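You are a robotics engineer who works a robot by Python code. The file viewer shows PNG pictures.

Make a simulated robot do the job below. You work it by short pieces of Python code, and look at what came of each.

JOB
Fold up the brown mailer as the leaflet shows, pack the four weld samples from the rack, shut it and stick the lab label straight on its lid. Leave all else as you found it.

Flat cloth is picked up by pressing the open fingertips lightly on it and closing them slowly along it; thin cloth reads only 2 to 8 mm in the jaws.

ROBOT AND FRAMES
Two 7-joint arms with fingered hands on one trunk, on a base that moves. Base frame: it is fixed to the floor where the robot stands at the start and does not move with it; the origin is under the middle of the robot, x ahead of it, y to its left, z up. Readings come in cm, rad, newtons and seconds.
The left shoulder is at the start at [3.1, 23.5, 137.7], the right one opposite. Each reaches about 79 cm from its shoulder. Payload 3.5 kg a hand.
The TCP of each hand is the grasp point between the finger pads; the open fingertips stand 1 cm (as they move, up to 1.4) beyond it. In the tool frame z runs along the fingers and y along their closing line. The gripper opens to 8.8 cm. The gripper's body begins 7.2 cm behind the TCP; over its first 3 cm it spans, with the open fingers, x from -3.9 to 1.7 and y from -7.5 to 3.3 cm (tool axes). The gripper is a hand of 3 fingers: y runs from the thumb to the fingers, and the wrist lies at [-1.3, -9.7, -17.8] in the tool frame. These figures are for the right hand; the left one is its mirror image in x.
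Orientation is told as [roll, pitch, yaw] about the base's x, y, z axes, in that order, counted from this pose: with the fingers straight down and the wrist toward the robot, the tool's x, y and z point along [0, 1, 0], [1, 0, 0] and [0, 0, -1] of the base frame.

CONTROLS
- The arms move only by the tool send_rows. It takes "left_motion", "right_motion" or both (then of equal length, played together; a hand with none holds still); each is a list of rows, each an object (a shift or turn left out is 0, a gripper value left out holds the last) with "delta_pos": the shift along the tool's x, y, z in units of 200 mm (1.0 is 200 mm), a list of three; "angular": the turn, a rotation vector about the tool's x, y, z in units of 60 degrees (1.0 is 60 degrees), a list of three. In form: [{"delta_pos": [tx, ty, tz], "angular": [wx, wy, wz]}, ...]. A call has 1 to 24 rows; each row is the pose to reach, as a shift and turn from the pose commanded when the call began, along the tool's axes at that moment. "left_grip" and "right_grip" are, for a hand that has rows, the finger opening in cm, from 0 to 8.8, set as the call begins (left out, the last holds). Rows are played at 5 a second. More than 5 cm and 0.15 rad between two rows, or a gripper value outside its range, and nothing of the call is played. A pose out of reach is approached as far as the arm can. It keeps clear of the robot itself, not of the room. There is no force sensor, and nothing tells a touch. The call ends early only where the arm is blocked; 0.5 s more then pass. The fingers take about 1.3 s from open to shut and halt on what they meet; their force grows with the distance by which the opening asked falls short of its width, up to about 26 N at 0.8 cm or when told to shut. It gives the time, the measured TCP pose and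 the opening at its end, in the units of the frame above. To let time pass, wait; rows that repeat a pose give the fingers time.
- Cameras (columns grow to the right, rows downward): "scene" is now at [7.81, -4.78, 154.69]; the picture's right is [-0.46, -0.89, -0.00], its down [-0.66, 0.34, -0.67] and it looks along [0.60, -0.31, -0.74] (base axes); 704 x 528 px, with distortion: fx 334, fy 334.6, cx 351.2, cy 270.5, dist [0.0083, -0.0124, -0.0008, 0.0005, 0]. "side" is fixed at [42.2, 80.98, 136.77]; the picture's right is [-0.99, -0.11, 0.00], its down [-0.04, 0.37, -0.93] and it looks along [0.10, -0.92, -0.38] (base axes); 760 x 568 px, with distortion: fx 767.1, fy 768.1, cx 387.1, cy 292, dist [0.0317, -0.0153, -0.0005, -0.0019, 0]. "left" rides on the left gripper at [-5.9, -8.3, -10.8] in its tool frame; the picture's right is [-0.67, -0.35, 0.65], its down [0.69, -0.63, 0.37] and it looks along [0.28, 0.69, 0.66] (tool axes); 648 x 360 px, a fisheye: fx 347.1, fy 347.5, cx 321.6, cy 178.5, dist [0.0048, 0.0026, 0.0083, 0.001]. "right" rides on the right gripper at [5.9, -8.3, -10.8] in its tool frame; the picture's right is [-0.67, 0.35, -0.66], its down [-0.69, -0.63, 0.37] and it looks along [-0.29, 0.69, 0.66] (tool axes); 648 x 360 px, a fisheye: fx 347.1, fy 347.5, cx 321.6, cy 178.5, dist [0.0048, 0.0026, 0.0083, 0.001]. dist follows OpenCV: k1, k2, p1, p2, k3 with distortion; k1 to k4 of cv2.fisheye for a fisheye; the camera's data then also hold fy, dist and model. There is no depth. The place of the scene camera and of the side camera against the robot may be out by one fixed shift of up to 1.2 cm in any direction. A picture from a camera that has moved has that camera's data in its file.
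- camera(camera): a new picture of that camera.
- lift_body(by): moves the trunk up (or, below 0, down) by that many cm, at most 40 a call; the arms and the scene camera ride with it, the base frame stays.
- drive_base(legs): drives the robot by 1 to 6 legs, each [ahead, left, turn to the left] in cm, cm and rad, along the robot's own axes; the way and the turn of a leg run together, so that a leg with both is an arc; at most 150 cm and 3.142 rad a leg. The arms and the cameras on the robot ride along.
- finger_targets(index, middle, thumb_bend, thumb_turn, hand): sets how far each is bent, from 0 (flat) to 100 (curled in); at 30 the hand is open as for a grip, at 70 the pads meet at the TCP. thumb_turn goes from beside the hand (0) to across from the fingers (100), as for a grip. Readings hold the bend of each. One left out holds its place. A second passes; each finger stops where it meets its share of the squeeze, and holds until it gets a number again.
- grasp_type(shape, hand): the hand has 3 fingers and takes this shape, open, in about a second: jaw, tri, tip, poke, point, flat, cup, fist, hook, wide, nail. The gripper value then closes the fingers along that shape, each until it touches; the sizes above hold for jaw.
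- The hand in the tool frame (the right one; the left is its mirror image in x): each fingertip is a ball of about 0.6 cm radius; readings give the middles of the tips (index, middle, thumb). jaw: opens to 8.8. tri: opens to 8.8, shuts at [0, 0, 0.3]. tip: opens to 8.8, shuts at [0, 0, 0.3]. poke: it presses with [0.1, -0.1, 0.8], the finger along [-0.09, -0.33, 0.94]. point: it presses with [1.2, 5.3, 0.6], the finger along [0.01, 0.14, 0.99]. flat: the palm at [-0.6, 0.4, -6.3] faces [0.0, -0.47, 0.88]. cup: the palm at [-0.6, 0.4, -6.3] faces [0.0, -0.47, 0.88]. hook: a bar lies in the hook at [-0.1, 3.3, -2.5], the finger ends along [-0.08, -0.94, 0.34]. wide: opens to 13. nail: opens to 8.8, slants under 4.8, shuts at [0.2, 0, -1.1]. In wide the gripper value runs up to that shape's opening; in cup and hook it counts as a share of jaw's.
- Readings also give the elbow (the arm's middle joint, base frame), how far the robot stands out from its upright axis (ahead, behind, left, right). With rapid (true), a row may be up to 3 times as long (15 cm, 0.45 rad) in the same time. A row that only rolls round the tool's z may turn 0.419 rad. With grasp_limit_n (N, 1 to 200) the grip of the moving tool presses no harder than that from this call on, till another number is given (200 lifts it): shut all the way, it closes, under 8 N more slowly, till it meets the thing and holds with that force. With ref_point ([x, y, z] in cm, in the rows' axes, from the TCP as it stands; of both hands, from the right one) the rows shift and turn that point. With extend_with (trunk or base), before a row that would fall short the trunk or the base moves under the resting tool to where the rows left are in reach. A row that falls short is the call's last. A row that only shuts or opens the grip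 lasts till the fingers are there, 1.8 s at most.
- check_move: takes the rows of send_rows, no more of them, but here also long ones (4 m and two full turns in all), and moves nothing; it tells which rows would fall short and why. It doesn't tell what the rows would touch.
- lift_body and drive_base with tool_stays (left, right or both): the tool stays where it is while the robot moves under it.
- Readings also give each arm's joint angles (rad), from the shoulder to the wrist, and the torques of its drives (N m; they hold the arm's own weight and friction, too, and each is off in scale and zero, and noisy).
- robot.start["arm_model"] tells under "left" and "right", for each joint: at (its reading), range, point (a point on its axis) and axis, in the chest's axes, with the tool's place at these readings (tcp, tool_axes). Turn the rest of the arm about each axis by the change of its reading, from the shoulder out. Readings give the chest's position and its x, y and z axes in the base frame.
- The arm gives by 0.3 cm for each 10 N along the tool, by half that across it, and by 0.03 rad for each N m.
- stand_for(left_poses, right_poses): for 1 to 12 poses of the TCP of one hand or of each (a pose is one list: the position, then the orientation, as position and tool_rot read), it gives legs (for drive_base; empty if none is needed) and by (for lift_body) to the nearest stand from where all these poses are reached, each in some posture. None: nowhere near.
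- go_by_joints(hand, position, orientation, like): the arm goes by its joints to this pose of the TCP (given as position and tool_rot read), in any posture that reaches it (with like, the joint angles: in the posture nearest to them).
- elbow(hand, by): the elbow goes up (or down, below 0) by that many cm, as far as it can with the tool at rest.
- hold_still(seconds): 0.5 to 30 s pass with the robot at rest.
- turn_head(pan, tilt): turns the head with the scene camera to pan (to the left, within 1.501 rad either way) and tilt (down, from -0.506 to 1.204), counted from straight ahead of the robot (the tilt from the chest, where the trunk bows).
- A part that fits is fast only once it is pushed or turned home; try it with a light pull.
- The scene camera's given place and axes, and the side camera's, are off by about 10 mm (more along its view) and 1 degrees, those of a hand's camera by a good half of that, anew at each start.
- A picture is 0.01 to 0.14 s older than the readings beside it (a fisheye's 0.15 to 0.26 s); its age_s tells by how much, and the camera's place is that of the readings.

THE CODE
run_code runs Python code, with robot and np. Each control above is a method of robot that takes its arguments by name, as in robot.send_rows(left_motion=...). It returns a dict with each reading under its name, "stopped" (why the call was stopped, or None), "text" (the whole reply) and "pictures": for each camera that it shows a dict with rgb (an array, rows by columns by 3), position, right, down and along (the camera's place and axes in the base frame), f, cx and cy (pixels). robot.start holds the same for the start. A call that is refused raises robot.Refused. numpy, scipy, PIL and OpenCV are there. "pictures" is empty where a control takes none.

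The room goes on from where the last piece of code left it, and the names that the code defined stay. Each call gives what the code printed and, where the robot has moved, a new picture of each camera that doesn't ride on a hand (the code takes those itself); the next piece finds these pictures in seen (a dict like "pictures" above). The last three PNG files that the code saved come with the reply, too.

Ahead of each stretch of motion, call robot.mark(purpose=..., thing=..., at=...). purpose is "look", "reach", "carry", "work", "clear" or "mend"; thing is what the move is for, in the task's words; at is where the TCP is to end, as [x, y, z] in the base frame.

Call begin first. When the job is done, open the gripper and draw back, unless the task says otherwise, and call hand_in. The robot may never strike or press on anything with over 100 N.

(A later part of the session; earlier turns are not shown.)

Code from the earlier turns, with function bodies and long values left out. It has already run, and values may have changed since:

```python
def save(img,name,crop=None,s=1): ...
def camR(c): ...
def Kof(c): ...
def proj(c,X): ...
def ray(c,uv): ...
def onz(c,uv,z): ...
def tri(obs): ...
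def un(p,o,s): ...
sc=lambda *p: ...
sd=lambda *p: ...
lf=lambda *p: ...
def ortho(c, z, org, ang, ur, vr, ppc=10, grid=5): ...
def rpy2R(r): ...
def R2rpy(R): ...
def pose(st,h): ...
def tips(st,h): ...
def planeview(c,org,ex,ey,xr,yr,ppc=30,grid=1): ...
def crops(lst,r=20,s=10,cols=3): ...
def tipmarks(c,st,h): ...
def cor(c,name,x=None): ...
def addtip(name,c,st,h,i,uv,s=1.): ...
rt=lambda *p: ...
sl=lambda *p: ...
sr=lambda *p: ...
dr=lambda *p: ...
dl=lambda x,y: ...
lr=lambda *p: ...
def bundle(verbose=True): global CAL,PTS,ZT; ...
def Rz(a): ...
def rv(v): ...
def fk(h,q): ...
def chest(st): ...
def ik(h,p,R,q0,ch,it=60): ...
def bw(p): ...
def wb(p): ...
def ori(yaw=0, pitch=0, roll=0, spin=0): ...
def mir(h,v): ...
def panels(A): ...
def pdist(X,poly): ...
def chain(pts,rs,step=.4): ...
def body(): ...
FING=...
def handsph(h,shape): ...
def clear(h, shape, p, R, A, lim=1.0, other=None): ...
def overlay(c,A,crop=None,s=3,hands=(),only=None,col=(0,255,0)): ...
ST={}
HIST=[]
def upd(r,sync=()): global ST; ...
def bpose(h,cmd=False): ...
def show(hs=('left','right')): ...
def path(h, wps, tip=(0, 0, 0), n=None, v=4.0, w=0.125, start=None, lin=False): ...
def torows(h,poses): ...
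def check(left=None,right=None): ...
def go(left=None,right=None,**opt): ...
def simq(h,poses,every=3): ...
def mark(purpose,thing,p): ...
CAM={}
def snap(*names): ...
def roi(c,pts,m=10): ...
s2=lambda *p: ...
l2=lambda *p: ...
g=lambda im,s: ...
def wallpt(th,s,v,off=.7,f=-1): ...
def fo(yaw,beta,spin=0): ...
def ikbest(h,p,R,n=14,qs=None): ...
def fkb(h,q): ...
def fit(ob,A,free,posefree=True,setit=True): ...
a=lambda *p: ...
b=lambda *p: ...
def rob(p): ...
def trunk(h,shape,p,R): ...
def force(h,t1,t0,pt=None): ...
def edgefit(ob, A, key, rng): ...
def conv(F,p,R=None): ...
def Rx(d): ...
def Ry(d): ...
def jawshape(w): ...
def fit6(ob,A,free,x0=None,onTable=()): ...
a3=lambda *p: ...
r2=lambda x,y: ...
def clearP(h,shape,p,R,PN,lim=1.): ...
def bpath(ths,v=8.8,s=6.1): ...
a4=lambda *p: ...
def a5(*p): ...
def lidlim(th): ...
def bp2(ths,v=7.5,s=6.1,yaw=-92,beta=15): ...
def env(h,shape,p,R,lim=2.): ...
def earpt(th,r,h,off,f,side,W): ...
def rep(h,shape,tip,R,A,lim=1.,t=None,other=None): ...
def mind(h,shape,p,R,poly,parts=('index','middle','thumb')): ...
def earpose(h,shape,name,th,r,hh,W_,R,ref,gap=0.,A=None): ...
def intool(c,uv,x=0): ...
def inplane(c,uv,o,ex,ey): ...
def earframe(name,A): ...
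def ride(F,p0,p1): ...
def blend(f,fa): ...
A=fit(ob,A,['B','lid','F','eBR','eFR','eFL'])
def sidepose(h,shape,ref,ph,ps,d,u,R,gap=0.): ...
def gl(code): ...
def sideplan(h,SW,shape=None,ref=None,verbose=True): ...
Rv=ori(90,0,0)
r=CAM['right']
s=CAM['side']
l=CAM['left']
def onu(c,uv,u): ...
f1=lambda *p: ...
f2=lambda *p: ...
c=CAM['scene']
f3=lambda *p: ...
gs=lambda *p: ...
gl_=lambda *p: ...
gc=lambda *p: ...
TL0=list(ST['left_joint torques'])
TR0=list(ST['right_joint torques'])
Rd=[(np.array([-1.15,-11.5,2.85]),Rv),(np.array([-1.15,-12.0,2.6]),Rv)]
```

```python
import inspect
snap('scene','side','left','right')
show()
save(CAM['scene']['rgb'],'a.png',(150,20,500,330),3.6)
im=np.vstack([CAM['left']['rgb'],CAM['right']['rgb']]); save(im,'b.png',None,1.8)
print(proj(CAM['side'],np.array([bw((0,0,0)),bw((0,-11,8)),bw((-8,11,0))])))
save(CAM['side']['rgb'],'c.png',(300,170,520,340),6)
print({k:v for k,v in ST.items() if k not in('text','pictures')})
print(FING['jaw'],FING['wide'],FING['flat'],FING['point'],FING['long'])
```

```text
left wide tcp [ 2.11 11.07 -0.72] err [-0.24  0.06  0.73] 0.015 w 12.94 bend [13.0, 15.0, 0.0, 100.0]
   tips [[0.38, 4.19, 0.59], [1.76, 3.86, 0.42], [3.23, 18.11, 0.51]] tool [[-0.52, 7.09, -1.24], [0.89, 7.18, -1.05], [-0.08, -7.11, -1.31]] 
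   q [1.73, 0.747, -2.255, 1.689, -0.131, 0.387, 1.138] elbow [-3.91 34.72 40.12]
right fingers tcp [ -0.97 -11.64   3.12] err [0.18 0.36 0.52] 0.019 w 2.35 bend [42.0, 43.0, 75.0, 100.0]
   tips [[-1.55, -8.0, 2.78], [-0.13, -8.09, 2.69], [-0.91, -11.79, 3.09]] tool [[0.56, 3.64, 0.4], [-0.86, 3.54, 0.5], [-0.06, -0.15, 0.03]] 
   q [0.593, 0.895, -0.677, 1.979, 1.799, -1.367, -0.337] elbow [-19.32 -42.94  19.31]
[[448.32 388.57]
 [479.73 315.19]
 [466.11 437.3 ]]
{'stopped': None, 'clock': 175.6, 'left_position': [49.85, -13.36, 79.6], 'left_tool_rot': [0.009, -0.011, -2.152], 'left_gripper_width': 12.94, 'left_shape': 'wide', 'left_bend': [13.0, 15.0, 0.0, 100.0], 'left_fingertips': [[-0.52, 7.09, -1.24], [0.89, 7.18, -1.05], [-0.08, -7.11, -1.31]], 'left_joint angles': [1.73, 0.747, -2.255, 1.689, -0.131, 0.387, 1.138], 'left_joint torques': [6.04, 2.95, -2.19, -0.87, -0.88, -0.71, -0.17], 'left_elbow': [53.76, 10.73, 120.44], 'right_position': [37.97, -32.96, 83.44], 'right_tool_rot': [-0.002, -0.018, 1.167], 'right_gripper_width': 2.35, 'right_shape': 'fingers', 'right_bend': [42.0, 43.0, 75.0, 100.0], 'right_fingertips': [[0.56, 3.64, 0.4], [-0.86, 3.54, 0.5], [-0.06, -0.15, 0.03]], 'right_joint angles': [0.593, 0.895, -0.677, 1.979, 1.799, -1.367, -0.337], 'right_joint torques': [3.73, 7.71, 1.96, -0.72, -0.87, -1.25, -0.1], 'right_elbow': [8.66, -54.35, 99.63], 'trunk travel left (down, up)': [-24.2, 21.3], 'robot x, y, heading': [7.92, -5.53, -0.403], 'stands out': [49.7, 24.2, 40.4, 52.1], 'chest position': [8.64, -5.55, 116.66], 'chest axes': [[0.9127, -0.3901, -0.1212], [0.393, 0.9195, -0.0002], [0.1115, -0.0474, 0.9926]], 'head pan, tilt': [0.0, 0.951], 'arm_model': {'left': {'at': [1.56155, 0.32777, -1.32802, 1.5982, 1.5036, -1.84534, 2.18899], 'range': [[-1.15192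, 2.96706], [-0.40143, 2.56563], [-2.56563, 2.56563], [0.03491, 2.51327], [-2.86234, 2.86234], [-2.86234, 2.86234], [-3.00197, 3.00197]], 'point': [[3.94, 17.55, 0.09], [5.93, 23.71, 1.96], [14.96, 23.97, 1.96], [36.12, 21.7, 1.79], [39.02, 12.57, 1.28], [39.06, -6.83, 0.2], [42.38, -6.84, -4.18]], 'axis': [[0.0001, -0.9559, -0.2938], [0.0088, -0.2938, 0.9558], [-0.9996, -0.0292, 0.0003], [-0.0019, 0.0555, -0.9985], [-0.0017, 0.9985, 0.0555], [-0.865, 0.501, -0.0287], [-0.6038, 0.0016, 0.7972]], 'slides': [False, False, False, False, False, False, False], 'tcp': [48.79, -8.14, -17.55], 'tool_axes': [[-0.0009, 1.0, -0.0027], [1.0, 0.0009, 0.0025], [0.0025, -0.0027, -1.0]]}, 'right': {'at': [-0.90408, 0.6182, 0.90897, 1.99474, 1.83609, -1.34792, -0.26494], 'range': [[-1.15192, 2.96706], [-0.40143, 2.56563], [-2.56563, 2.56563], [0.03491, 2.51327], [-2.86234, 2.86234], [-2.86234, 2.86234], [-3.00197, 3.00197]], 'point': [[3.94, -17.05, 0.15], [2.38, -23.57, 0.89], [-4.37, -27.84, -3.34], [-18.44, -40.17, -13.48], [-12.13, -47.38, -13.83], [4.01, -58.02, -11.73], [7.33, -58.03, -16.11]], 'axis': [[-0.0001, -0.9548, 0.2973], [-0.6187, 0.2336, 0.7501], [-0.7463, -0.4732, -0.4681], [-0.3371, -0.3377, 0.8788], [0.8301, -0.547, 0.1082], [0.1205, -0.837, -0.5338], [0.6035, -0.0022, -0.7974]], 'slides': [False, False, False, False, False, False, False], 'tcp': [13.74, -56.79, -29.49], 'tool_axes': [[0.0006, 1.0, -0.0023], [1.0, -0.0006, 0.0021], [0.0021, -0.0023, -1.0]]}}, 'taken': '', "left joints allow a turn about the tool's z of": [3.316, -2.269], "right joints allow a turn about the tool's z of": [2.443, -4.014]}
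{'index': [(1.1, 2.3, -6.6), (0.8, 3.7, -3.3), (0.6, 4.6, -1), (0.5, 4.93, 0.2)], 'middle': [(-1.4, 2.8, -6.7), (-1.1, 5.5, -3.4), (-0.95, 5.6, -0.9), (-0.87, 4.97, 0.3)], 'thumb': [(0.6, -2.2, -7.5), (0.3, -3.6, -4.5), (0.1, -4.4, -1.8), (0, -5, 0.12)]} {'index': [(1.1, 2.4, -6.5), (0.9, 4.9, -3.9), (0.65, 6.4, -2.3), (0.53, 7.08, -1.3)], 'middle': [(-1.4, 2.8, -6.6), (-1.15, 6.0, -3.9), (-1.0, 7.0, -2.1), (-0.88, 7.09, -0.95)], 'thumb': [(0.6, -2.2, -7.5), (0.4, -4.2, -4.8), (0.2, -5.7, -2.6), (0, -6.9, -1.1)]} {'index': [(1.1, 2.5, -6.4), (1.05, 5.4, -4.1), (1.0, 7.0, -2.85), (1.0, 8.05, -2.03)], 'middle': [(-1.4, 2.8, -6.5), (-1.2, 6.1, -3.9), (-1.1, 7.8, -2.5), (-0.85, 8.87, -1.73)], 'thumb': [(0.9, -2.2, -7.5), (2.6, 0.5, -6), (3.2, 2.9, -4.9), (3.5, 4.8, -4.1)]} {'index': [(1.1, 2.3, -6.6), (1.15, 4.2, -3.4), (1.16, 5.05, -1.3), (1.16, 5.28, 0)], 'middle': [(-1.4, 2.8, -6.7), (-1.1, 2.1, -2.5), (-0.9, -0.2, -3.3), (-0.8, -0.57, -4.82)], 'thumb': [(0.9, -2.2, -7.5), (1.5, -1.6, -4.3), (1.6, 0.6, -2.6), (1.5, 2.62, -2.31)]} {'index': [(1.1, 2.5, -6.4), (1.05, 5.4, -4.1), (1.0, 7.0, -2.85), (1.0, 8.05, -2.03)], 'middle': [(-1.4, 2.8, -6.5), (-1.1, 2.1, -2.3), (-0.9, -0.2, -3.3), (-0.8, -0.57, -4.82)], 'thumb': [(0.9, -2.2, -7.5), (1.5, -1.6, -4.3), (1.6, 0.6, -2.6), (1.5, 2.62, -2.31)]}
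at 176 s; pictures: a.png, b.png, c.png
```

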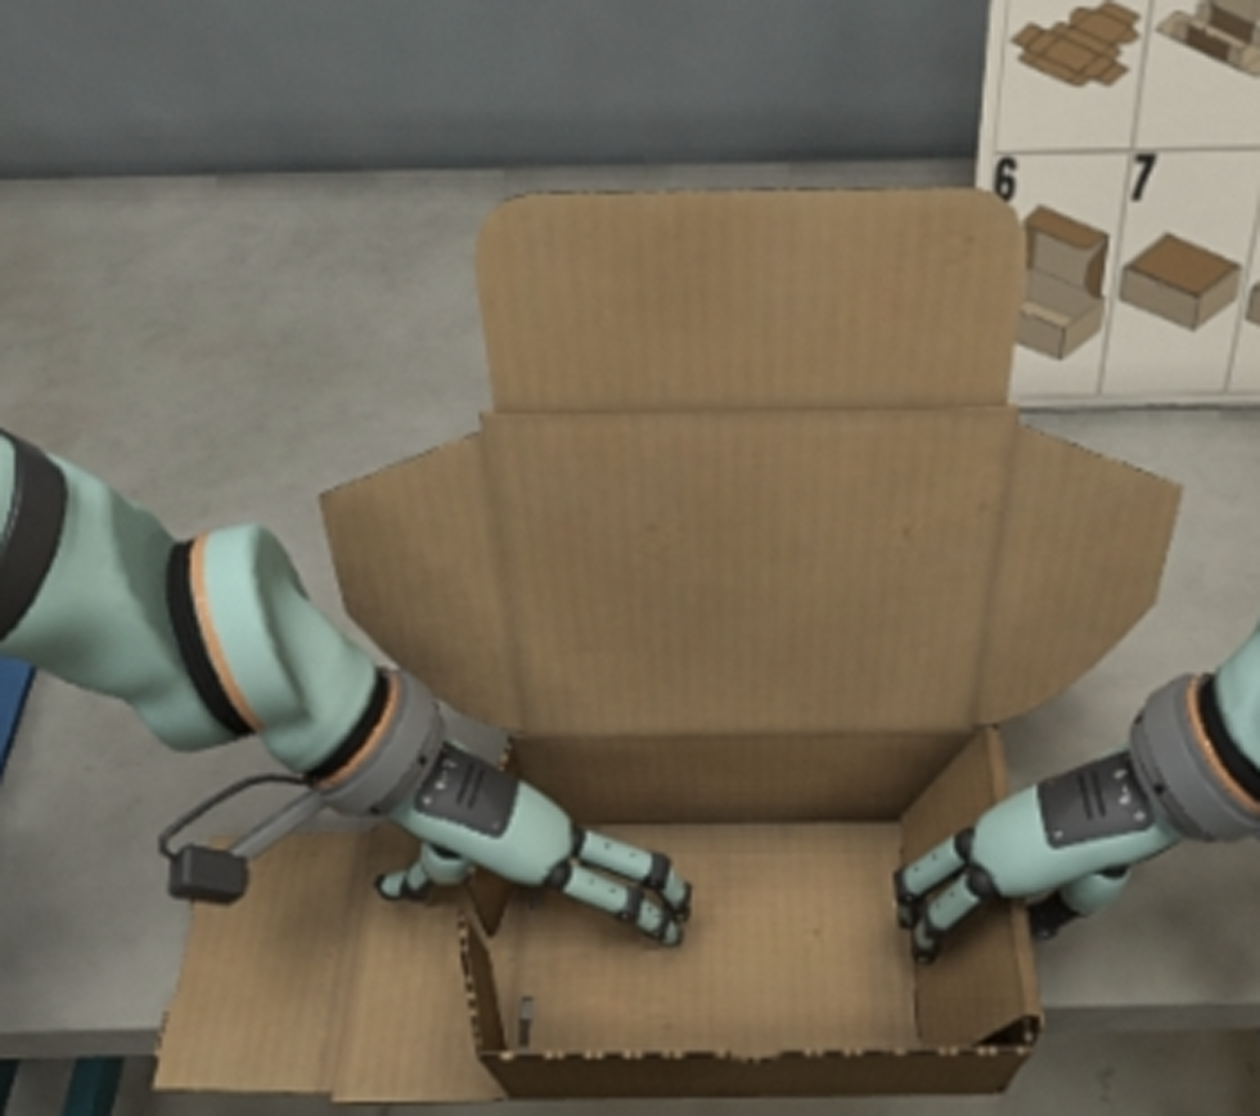

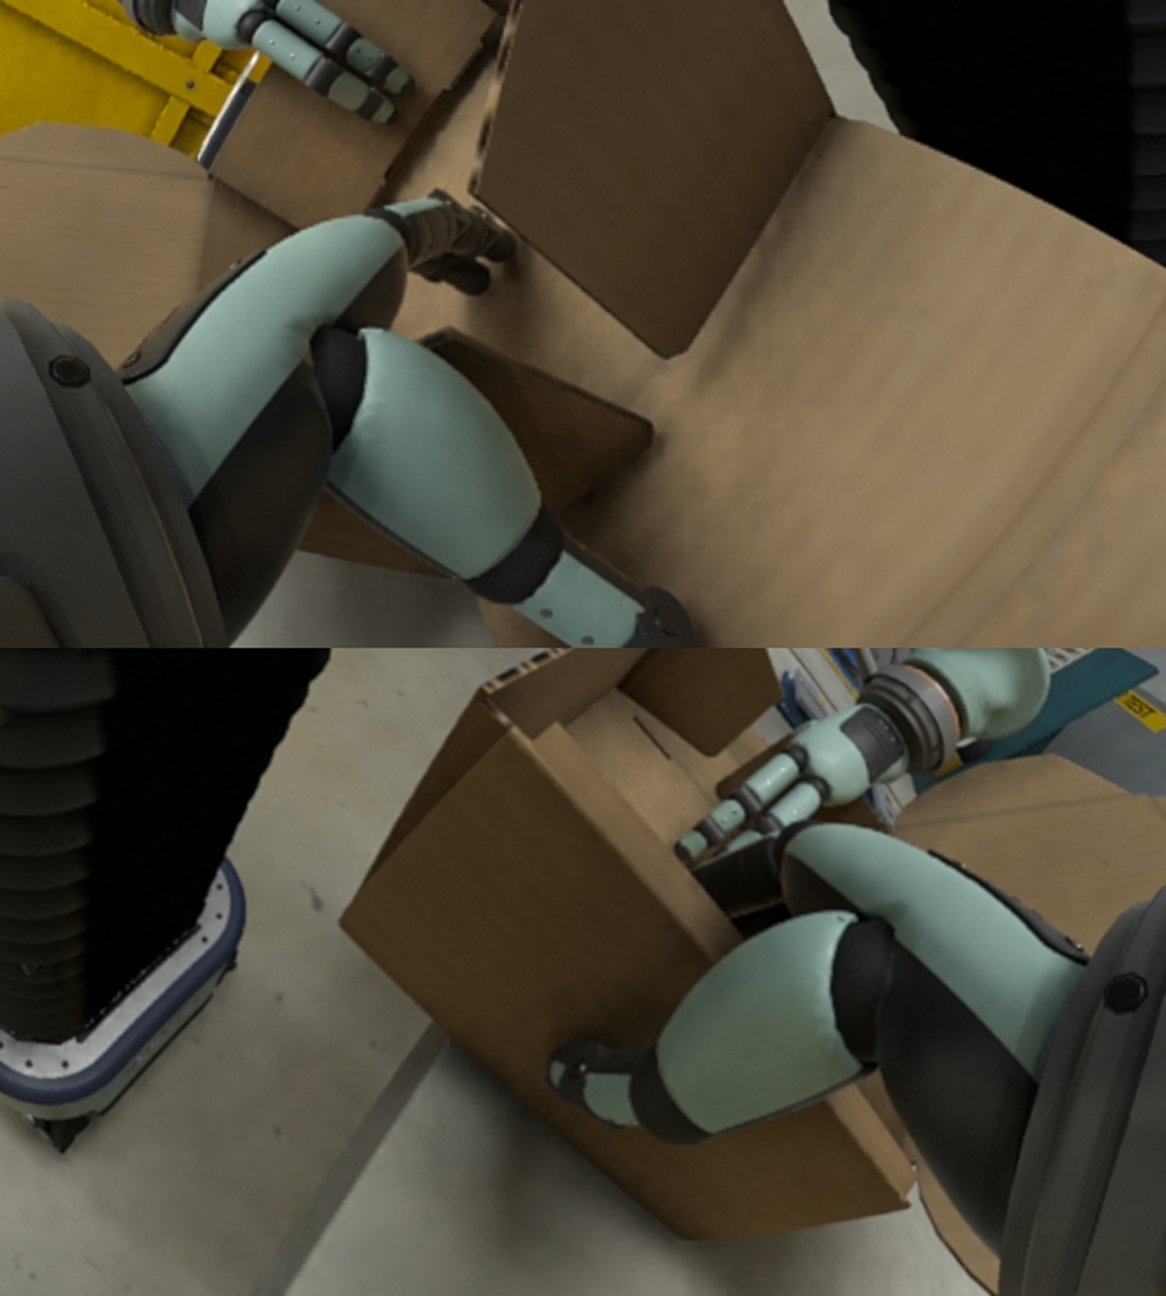

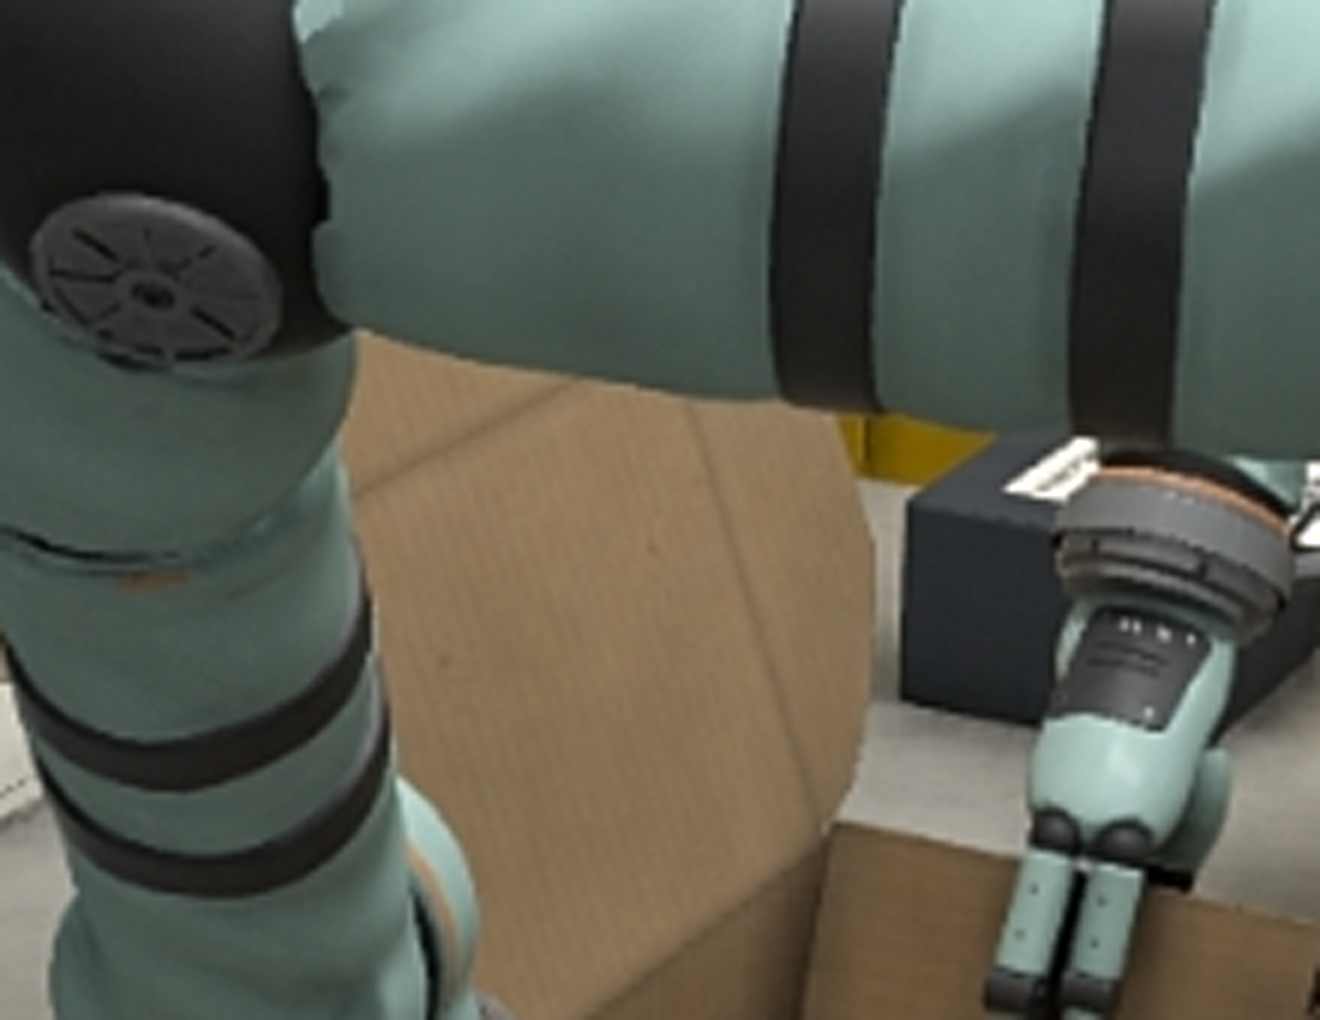

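```python
save(CAM['left']['rgb'],'a.png',(100,0,300,140),6.5)
save(CAM['right']['rgb'],'b.png',(230,0,430,170),6)
save(CAM['scene']['rgb'],'c.png',(385,210,455,330),10)
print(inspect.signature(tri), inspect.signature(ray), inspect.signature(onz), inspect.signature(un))
for k,v in panels(A).items(): print(k, v.round(2).tolist())
```

```text
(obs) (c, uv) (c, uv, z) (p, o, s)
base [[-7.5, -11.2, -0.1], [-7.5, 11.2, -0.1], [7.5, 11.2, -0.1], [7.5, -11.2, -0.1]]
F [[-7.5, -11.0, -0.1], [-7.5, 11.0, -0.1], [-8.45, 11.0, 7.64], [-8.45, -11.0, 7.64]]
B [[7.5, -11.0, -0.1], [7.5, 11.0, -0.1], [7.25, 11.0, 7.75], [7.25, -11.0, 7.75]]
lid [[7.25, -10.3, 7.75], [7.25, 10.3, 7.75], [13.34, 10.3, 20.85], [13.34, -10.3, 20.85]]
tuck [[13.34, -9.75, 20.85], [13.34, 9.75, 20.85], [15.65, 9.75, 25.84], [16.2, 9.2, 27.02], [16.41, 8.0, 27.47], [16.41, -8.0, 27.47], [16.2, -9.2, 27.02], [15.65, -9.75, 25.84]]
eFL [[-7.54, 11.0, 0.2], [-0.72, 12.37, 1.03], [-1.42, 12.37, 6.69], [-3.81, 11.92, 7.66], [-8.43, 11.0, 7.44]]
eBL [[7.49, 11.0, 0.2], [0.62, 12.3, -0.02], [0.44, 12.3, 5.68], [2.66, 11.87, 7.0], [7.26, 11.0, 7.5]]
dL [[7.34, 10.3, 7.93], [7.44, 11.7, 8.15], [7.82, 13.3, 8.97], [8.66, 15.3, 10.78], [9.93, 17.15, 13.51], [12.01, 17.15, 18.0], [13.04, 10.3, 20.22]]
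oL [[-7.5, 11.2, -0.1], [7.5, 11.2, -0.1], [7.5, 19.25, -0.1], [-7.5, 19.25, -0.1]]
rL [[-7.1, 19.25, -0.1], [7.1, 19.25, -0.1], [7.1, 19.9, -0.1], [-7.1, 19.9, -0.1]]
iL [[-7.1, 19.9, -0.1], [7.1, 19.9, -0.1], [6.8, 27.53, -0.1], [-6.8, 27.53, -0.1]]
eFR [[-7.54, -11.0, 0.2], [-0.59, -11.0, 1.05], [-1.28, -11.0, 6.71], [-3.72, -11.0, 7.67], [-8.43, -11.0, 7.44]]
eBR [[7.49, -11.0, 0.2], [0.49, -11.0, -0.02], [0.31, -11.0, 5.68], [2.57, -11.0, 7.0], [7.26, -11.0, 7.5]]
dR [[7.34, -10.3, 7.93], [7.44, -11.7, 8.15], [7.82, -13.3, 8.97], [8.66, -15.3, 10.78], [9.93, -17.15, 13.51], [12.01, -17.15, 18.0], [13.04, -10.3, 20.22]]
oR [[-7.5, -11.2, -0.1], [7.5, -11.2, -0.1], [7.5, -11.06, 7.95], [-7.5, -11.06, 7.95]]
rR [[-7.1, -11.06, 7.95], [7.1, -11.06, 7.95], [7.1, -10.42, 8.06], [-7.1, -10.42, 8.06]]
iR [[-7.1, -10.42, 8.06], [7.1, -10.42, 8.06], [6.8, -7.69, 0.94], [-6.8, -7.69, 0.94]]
at 176 s; pictures: a.png, b.png, c.png
```

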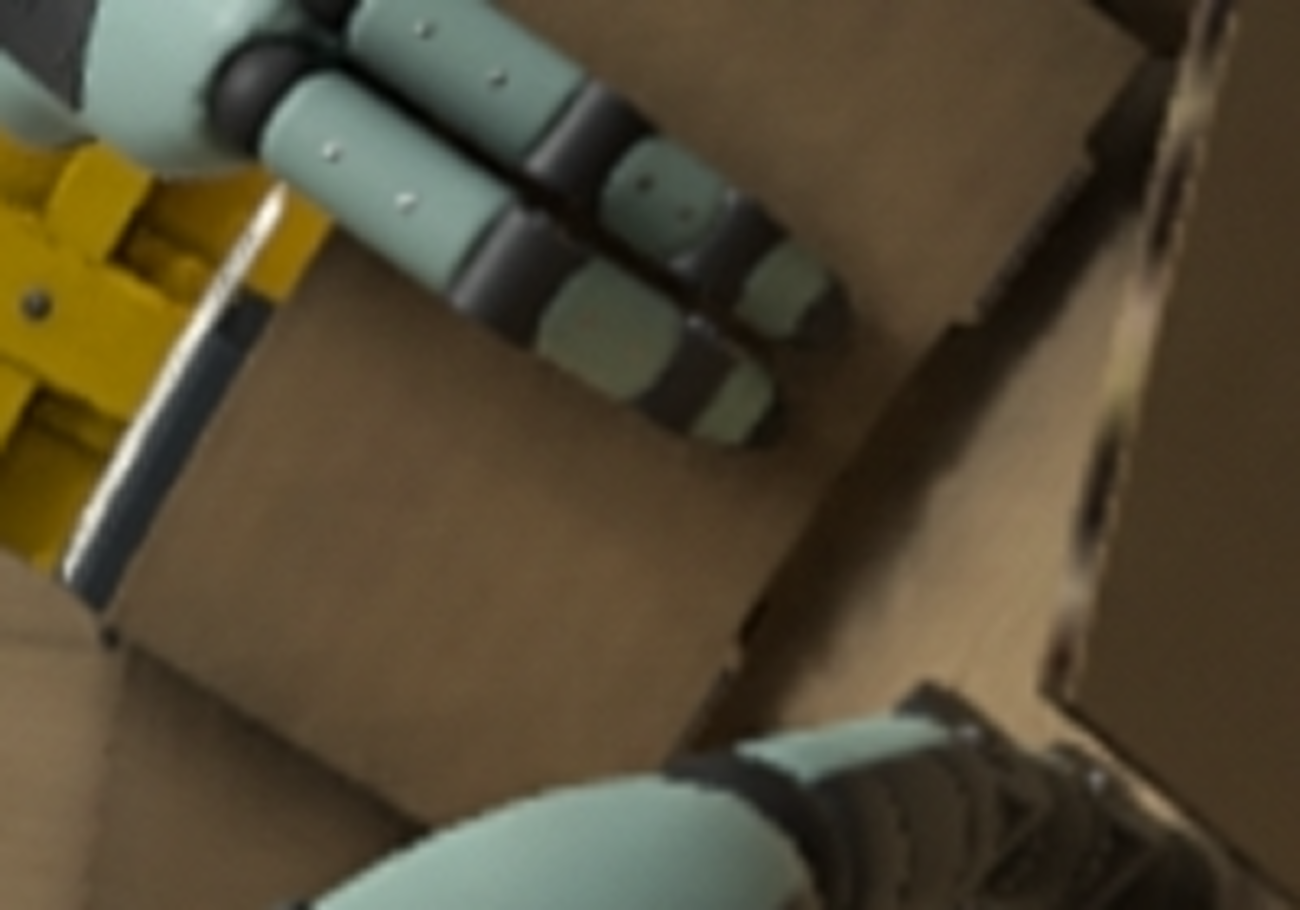

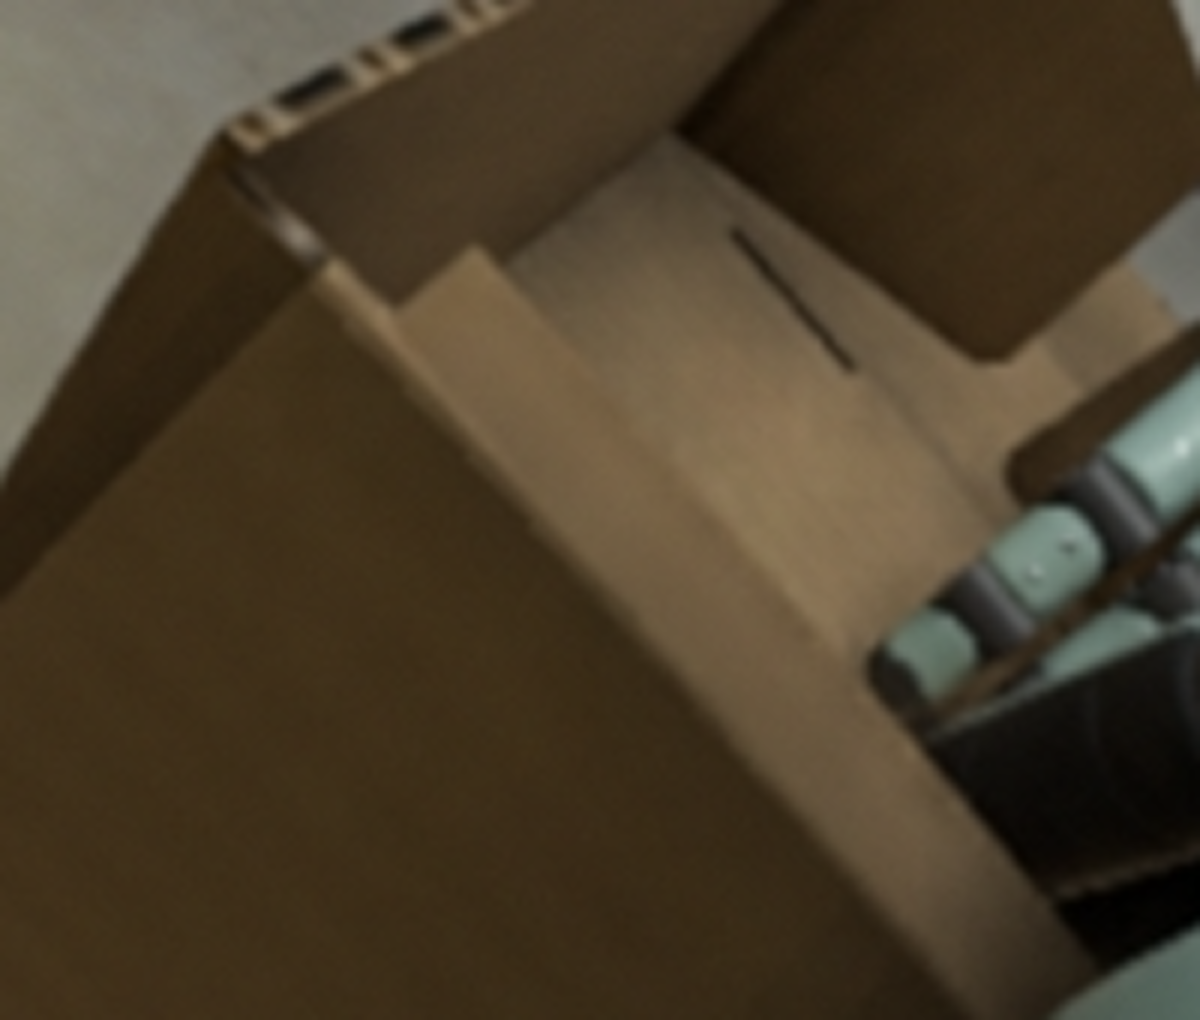

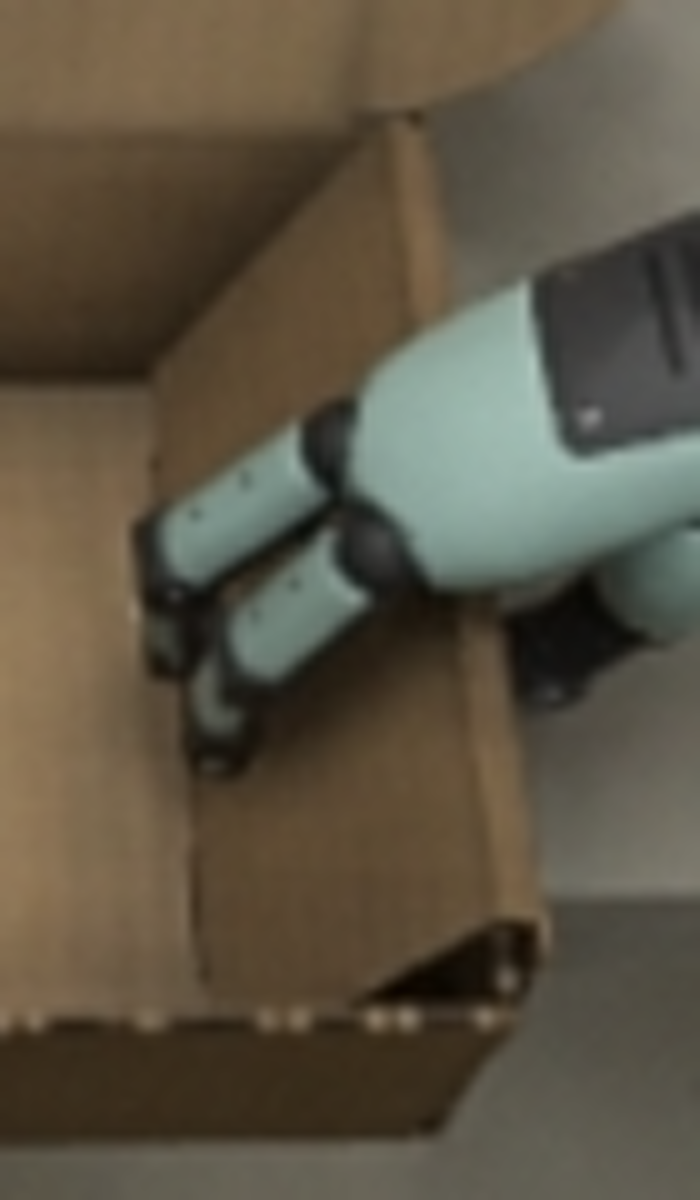

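```python
print(ori(0,0,10).round(2), ori(90,0,10).round(2), ori(0,10,0).round(2))
print({k:v[::max(1,len(v)//6)].round(2).tolist() for k,v in handsph('right','jaw').items()})
print(bpose('right',True))
import dis
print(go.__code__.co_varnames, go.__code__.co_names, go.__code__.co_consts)
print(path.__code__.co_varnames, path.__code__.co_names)
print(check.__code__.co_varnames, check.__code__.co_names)
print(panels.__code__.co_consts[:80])
print(HIST[-3:] if isinstance(HIST,list) else type(HIST))
```

```text
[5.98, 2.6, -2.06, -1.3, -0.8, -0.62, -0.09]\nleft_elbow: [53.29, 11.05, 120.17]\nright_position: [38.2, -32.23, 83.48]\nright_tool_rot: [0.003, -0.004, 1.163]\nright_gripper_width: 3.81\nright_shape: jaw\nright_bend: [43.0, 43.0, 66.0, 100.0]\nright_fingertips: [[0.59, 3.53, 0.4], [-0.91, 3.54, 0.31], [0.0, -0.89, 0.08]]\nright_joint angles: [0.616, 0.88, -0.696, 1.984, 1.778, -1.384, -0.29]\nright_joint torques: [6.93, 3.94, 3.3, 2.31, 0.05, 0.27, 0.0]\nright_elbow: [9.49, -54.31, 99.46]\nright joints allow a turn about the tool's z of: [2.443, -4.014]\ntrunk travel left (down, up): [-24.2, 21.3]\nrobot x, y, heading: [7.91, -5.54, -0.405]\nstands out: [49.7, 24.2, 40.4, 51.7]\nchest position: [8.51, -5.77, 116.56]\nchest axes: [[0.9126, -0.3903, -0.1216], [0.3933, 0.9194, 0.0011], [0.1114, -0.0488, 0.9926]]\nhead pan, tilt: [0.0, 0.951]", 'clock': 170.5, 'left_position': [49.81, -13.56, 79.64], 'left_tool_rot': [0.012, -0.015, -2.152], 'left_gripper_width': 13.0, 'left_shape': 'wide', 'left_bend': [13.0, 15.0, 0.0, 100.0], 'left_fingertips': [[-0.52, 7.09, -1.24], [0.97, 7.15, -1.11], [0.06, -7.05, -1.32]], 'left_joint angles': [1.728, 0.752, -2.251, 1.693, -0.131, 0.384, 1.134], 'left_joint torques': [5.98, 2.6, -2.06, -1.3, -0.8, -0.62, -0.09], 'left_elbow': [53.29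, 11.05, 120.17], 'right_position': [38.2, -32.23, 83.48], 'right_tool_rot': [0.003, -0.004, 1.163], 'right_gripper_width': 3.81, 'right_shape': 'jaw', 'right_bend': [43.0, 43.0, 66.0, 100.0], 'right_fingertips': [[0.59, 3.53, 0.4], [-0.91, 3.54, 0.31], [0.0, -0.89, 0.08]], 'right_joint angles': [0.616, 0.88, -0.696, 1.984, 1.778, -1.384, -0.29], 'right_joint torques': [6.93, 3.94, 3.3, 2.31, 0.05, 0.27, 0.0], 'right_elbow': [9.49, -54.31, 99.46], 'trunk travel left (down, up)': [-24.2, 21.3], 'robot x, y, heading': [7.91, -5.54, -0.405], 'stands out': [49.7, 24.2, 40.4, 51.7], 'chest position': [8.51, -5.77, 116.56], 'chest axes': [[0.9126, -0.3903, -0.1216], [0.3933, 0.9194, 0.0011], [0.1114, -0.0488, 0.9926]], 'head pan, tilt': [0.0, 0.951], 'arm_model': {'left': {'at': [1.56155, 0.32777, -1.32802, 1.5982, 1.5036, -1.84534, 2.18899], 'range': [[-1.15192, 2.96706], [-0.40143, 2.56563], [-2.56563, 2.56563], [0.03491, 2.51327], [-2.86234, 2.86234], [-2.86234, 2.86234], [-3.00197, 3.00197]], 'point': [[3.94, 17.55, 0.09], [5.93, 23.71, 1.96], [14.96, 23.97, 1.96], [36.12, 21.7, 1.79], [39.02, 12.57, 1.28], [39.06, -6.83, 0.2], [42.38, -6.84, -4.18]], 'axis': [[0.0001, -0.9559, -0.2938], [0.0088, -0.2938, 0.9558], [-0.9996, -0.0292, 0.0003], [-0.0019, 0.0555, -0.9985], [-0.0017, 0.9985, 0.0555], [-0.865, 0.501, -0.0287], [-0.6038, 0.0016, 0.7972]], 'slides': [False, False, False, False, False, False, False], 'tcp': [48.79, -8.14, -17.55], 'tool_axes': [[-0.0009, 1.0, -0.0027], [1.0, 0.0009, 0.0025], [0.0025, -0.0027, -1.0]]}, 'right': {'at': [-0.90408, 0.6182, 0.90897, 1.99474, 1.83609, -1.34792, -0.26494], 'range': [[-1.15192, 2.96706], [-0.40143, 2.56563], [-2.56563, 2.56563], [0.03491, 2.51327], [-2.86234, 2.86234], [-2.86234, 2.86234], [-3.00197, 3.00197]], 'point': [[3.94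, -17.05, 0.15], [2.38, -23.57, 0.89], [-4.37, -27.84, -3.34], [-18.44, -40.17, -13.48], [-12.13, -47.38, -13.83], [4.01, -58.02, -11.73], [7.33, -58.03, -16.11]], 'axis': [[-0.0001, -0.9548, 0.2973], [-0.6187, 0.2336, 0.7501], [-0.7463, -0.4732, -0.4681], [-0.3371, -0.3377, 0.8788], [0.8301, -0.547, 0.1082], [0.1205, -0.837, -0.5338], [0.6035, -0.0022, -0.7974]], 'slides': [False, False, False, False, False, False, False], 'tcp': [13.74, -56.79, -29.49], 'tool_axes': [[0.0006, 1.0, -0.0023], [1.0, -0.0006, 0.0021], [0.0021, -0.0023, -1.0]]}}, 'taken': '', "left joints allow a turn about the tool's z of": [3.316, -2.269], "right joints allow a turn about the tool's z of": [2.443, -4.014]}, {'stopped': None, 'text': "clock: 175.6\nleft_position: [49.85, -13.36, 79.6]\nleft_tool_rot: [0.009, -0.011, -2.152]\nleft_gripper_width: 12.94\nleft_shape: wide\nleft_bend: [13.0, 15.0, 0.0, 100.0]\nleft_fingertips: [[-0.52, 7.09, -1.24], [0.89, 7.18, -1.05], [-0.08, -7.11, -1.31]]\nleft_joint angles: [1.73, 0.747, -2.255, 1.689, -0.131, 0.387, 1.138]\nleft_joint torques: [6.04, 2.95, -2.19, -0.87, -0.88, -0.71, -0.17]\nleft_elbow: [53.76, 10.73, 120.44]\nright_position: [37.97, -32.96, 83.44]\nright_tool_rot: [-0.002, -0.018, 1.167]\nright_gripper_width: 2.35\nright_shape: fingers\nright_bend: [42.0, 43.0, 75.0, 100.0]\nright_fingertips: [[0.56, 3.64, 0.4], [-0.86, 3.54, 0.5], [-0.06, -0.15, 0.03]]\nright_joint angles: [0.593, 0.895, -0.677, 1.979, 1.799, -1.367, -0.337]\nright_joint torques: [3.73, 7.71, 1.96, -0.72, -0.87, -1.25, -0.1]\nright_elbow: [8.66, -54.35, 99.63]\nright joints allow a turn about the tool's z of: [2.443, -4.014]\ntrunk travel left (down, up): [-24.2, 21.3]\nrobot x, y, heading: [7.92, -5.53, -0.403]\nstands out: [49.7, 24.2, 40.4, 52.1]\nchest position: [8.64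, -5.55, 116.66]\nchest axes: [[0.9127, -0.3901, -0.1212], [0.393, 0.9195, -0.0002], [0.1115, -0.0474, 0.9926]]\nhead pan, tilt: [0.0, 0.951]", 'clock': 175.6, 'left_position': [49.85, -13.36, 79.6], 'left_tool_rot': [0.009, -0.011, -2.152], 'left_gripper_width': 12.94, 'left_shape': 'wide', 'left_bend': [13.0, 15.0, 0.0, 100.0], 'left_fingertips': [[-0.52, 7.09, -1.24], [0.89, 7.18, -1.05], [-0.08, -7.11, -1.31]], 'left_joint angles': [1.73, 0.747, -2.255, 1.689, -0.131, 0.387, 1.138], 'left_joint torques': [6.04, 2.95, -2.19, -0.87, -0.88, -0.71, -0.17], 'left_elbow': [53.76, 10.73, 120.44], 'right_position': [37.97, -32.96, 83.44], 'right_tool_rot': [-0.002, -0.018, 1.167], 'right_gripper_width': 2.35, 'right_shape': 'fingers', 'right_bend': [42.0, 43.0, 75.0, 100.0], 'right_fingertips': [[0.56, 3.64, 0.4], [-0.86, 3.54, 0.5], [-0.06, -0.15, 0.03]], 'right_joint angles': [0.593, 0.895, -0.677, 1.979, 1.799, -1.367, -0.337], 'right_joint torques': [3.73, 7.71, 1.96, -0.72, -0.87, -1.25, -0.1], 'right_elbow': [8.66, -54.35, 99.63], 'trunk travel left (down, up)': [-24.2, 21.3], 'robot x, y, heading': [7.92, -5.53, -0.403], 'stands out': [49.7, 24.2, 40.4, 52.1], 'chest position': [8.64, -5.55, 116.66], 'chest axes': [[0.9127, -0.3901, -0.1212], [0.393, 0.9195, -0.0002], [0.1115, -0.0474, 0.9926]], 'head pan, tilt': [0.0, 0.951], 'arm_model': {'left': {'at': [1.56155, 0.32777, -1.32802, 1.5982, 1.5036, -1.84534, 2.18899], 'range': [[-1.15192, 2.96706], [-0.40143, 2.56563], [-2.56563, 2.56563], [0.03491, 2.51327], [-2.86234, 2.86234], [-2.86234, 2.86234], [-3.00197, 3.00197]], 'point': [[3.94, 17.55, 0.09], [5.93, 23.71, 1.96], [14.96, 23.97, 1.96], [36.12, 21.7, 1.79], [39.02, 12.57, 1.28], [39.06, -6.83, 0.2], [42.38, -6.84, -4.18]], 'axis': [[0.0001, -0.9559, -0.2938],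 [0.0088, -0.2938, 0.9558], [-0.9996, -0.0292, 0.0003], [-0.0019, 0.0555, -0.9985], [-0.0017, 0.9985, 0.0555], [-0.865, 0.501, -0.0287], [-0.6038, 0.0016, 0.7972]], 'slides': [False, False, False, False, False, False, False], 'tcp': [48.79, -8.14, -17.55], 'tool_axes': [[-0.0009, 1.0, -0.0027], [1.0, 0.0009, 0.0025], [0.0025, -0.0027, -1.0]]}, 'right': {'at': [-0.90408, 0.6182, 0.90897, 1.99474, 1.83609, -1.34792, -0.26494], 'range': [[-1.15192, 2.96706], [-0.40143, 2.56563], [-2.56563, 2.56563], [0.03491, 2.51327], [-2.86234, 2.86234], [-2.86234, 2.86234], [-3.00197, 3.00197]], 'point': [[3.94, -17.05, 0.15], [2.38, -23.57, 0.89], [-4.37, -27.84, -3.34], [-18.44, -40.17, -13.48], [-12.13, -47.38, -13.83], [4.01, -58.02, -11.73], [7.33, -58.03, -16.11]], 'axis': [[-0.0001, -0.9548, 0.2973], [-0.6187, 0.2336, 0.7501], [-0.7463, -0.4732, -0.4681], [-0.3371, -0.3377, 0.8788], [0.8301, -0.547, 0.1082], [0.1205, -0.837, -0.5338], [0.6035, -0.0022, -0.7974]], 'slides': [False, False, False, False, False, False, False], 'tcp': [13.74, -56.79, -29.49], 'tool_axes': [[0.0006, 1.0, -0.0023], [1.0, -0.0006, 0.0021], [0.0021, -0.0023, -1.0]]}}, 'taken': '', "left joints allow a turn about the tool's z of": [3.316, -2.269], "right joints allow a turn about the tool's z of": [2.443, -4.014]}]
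at 176 s; pictures: none, as the robot has not moved
```

```python
print(ori(0,0,10).round(2), ori(90,0,10).round(2), ori(0,10,0).round(2))
print({k:v[::max(1,len(v)//5)].round(2).tolist() for k,v in handsph('right','jaw').items()})
print(bpose('right',True))
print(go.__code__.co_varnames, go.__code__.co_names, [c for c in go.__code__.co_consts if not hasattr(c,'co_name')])
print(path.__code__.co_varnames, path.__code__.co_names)
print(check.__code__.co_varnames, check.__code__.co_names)
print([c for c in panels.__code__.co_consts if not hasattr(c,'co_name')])
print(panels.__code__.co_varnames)
```

```text
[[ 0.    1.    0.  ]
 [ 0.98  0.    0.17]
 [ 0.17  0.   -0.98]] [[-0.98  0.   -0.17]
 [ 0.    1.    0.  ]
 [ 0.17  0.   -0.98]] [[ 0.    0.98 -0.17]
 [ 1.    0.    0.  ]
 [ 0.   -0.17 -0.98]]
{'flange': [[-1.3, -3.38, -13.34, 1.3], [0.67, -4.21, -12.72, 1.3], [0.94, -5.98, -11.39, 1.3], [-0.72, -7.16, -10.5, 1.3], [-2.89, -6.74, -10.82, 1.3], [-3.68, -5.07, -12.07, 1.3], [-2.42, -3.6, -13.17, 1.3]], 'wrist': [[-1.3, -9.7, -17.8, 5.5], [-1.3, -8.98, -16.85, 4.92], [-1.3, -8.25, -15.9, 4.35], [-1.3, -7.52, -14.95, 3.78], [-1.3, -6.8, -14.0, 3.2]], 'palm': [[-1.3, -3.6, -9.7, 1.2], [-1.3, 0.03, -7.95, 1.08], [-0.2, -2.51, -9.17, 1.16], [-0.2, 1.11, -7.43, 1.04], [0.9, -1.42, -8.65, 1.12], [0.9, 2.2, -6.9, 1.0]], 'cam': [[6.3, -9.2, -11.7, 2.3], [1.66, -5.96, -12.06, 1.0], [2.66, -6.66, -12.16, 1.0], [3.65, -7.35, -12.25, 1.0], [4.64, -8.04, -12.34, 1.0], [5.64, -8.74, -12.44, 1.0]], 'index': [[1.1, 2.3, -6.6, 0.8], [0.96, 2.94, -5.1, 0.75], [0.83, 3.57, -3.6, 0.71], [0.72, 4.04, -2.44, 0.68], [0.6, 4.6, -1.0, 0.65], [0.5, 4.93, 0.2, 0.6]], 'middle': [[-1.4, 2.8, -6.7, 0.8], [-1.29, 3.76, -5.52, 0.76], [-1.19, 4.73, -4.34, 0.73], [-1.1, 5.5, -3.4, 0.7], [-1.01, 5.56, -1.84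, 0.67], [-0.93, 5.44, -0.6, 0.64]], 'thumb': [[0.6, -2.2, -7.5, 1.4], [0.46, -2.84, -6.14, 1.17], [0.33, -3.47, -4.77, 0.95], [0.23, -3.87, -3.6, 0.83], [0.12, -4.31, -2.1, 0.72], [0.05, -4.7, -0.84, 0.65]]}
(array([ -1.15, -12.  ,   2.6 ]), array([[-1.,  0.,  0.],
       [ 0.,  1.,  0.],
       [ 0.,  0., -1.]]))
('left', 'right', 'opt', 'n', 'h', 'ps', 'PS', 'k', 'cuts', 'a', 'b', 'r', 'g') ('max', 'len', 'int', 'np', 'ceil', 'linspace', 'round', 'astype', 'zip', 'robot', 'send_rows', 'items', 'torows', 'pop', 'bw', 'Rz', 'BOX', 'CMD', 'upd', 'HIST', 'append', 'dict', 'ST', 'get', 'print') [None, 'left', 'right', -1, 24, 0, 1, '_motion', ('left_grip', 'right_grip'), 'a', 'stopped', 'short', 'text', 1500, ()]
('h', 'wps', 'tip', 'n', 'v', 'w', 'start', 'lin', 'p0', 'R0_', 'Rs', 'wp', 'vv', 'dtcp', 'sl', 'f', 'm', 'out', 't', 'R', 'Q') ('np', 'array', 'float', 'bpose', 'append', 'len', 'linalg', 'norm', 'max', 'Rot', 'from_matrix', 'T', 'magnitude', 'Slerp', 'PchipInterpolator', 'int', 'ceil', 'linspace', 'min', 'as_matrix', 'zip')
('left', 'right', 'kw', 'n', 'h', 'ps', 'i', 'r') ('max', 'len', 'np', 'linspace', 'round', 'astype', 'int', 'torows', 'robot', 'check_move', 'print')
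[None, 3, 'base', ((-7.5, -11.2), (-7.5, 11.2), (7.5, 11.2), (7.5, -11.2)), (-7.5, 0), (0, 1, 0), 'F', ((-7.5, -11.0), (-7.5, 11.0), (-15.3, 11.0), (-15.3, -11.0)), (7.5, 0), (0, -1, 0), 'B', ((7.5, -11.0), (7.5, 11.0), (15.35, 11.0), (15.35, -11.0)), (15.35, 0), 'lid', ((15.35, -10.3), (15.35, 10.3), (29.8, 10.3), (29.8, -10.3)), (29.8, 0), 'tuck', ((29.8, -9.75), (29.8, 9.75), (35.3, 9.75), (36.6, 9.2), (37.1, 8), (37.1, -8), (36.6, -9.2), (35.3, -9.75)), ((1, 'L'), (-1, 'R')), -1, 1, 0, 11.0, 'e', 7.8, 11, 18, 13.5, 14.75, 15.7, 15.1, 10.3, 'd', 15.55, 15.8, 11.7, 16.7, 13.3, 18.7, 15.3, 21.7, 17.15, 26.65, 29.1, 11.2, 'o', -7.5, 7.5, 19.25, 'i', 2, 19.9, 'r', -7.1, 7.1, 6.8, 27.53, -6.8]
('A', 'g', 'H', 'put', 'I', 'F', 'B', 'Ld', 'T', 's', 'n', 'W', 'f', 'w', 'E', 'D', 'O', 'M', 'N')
at 176 s; pictures: none, as the robot has not moved
```

```python
def realP(A):
    PN=panels(A)
    for sd,sg in (('R',-1),('L',1)):
        ph=np.radians(A.get('o'+sd,0)); ps=A.get('i'+sd,0)
        ra=np.radians(max(ps-92,ps*.25)); ps=np.radians(ps)
        d=lambda t:np.array([0,sg*np.cos(t),np.sin(t)])
        h0=np.array([0,sg*11.2,-.1]); h1=h0+7.7*d(ph); h2=h1+.6*d(ph+ra); h3=h2+7.5*d(ph+ps); U=np.array([1.,0,0])
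        PN['o'+sd]=np.array([h0-7.5*U,h0+7.5*U,h1+7.5*U,h1-7.5*U]); PN['r'+sd]=np.array([h1-7.1*U,h1+7.1*U,h2+7.1*U,h2-7.1*U]); PN['i'+sd]=np.array([h2-7.1*U,h2+7.1*U,h3+6.8*U,h3-6.8*U])
    return PN
def rp(h,shape,t,R,A,ref,lim=.8):
    p=np.array(t,float)-R@np.array(ref); return p.round(1),clearP(h,shape,p,R,realP(A),lim)+env(h,shape,p,R)
MT=np.array([-.87,4.97,.3])
W=[((-1.1,-7.6,2.5),ori(84,0,0)),((-2.8,-7.65,2.7),ori(62,0,0)),((-3.5,-7.65,2.8),ori(38,0,0)),((-3.2,-7.65,2.7),ori(18,0,-2)),((-2.3,-7.65,2.5),ori(6,0,-3)),((-1.3,-7.65,2.4),ori(4,0,-3))]
for t,R in W: print(t,*rp('right','jaw',t,R,{**A,'oR':90,'iR':156},MT))
print('F90',*rp('right','jaw',*W[-1],{**A,'F':90,'oR':90,'iR':156},MT))
for t,R in [((-1.3,-9,2.2),ori(0,0,-8)),((-1.3,-10.05,2.0),ori(-3,0,-13))]: print(t,*rp('right','jaw',t,R,{**A,'F':90,'oR':90,'iR':179},MT))
PR=path('right',[(t,R,1.) for t,R in W],tip=MT); print(len(PR)); check(right=PR)
PR2=path('right',[(t,R,1.) for t,R in W+[((-1.3,-10.05,2.0),ori(-3,0,-13))]],tip=MT); check(right=PR2)
```

```text
(-1.1, -7.6, 2.5) [ -2.5 -12.5   2.8] ['palm-rR 0.8', 'palm-iR 0.8', 'index-eFR 0.7', 'index-rR 0.3', 'index-iR 0.0', 'middle-iR -0.1']
(-2.8, -7.65, 2.7) [ -5.9 -11.6   3. ] ['index-iR 0.5', 'middle-iR -0.0']
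(-3.5, -7.65, 2.8) [ -8.  -10.    3.1] ['middle-iR -0.0', 'cam-trunk 1.4']
(-3.2, -7.65, 2.7) [-8.2 -8.3  3. ] ['middle-iR -0.0', 'cam-trunk 0.2']
(-2.3, -7.65, 2.5) [-7.3 -7.3  2.8] ['middle-iR -0.1', 'wrist-trunk 3.0', 'cam-trunk 2.0']
(-1.3, -7.65, 2.4) [-6.3 -7.1  2.7] ['middle-iR -0.2', 'thumb-F -0.0']
F90 [-6.3 -7.1  2.7] ['middle-iR -0.2', 'thumb-F 0.7']
(-1.3, -9, 2.2) [-6.3 -8.1  2.4] ['thumb-F 0.4']
(-1.3, -10.05, 2.0) [-6.2 -8.9  2.1] ['middle-eFR 0.2', 'middle-eBR 0.8', 'middle-oR 0.4', 'middle-rR 0.6', 'middle-iR -0.2', 'thumb-F 0.1', 'wrist-trunk 2.8']
13
check n=13: every row is in reach
right fingertips at the last pose, as now bent (base frame): [[38.6, -27.3, 82.6], [38.0, -28.7, 82.6], [34.8, -26.6, 83.1]]
check n=16: every row is in reach
right fingertips at the last pose, as now bent (base frame): [[37.8, -29.5, 82.0], [37.1, -30.8, 82.2], [34.2, -28.2, 82.5]]
at 176 s; pictures: scene, side
```

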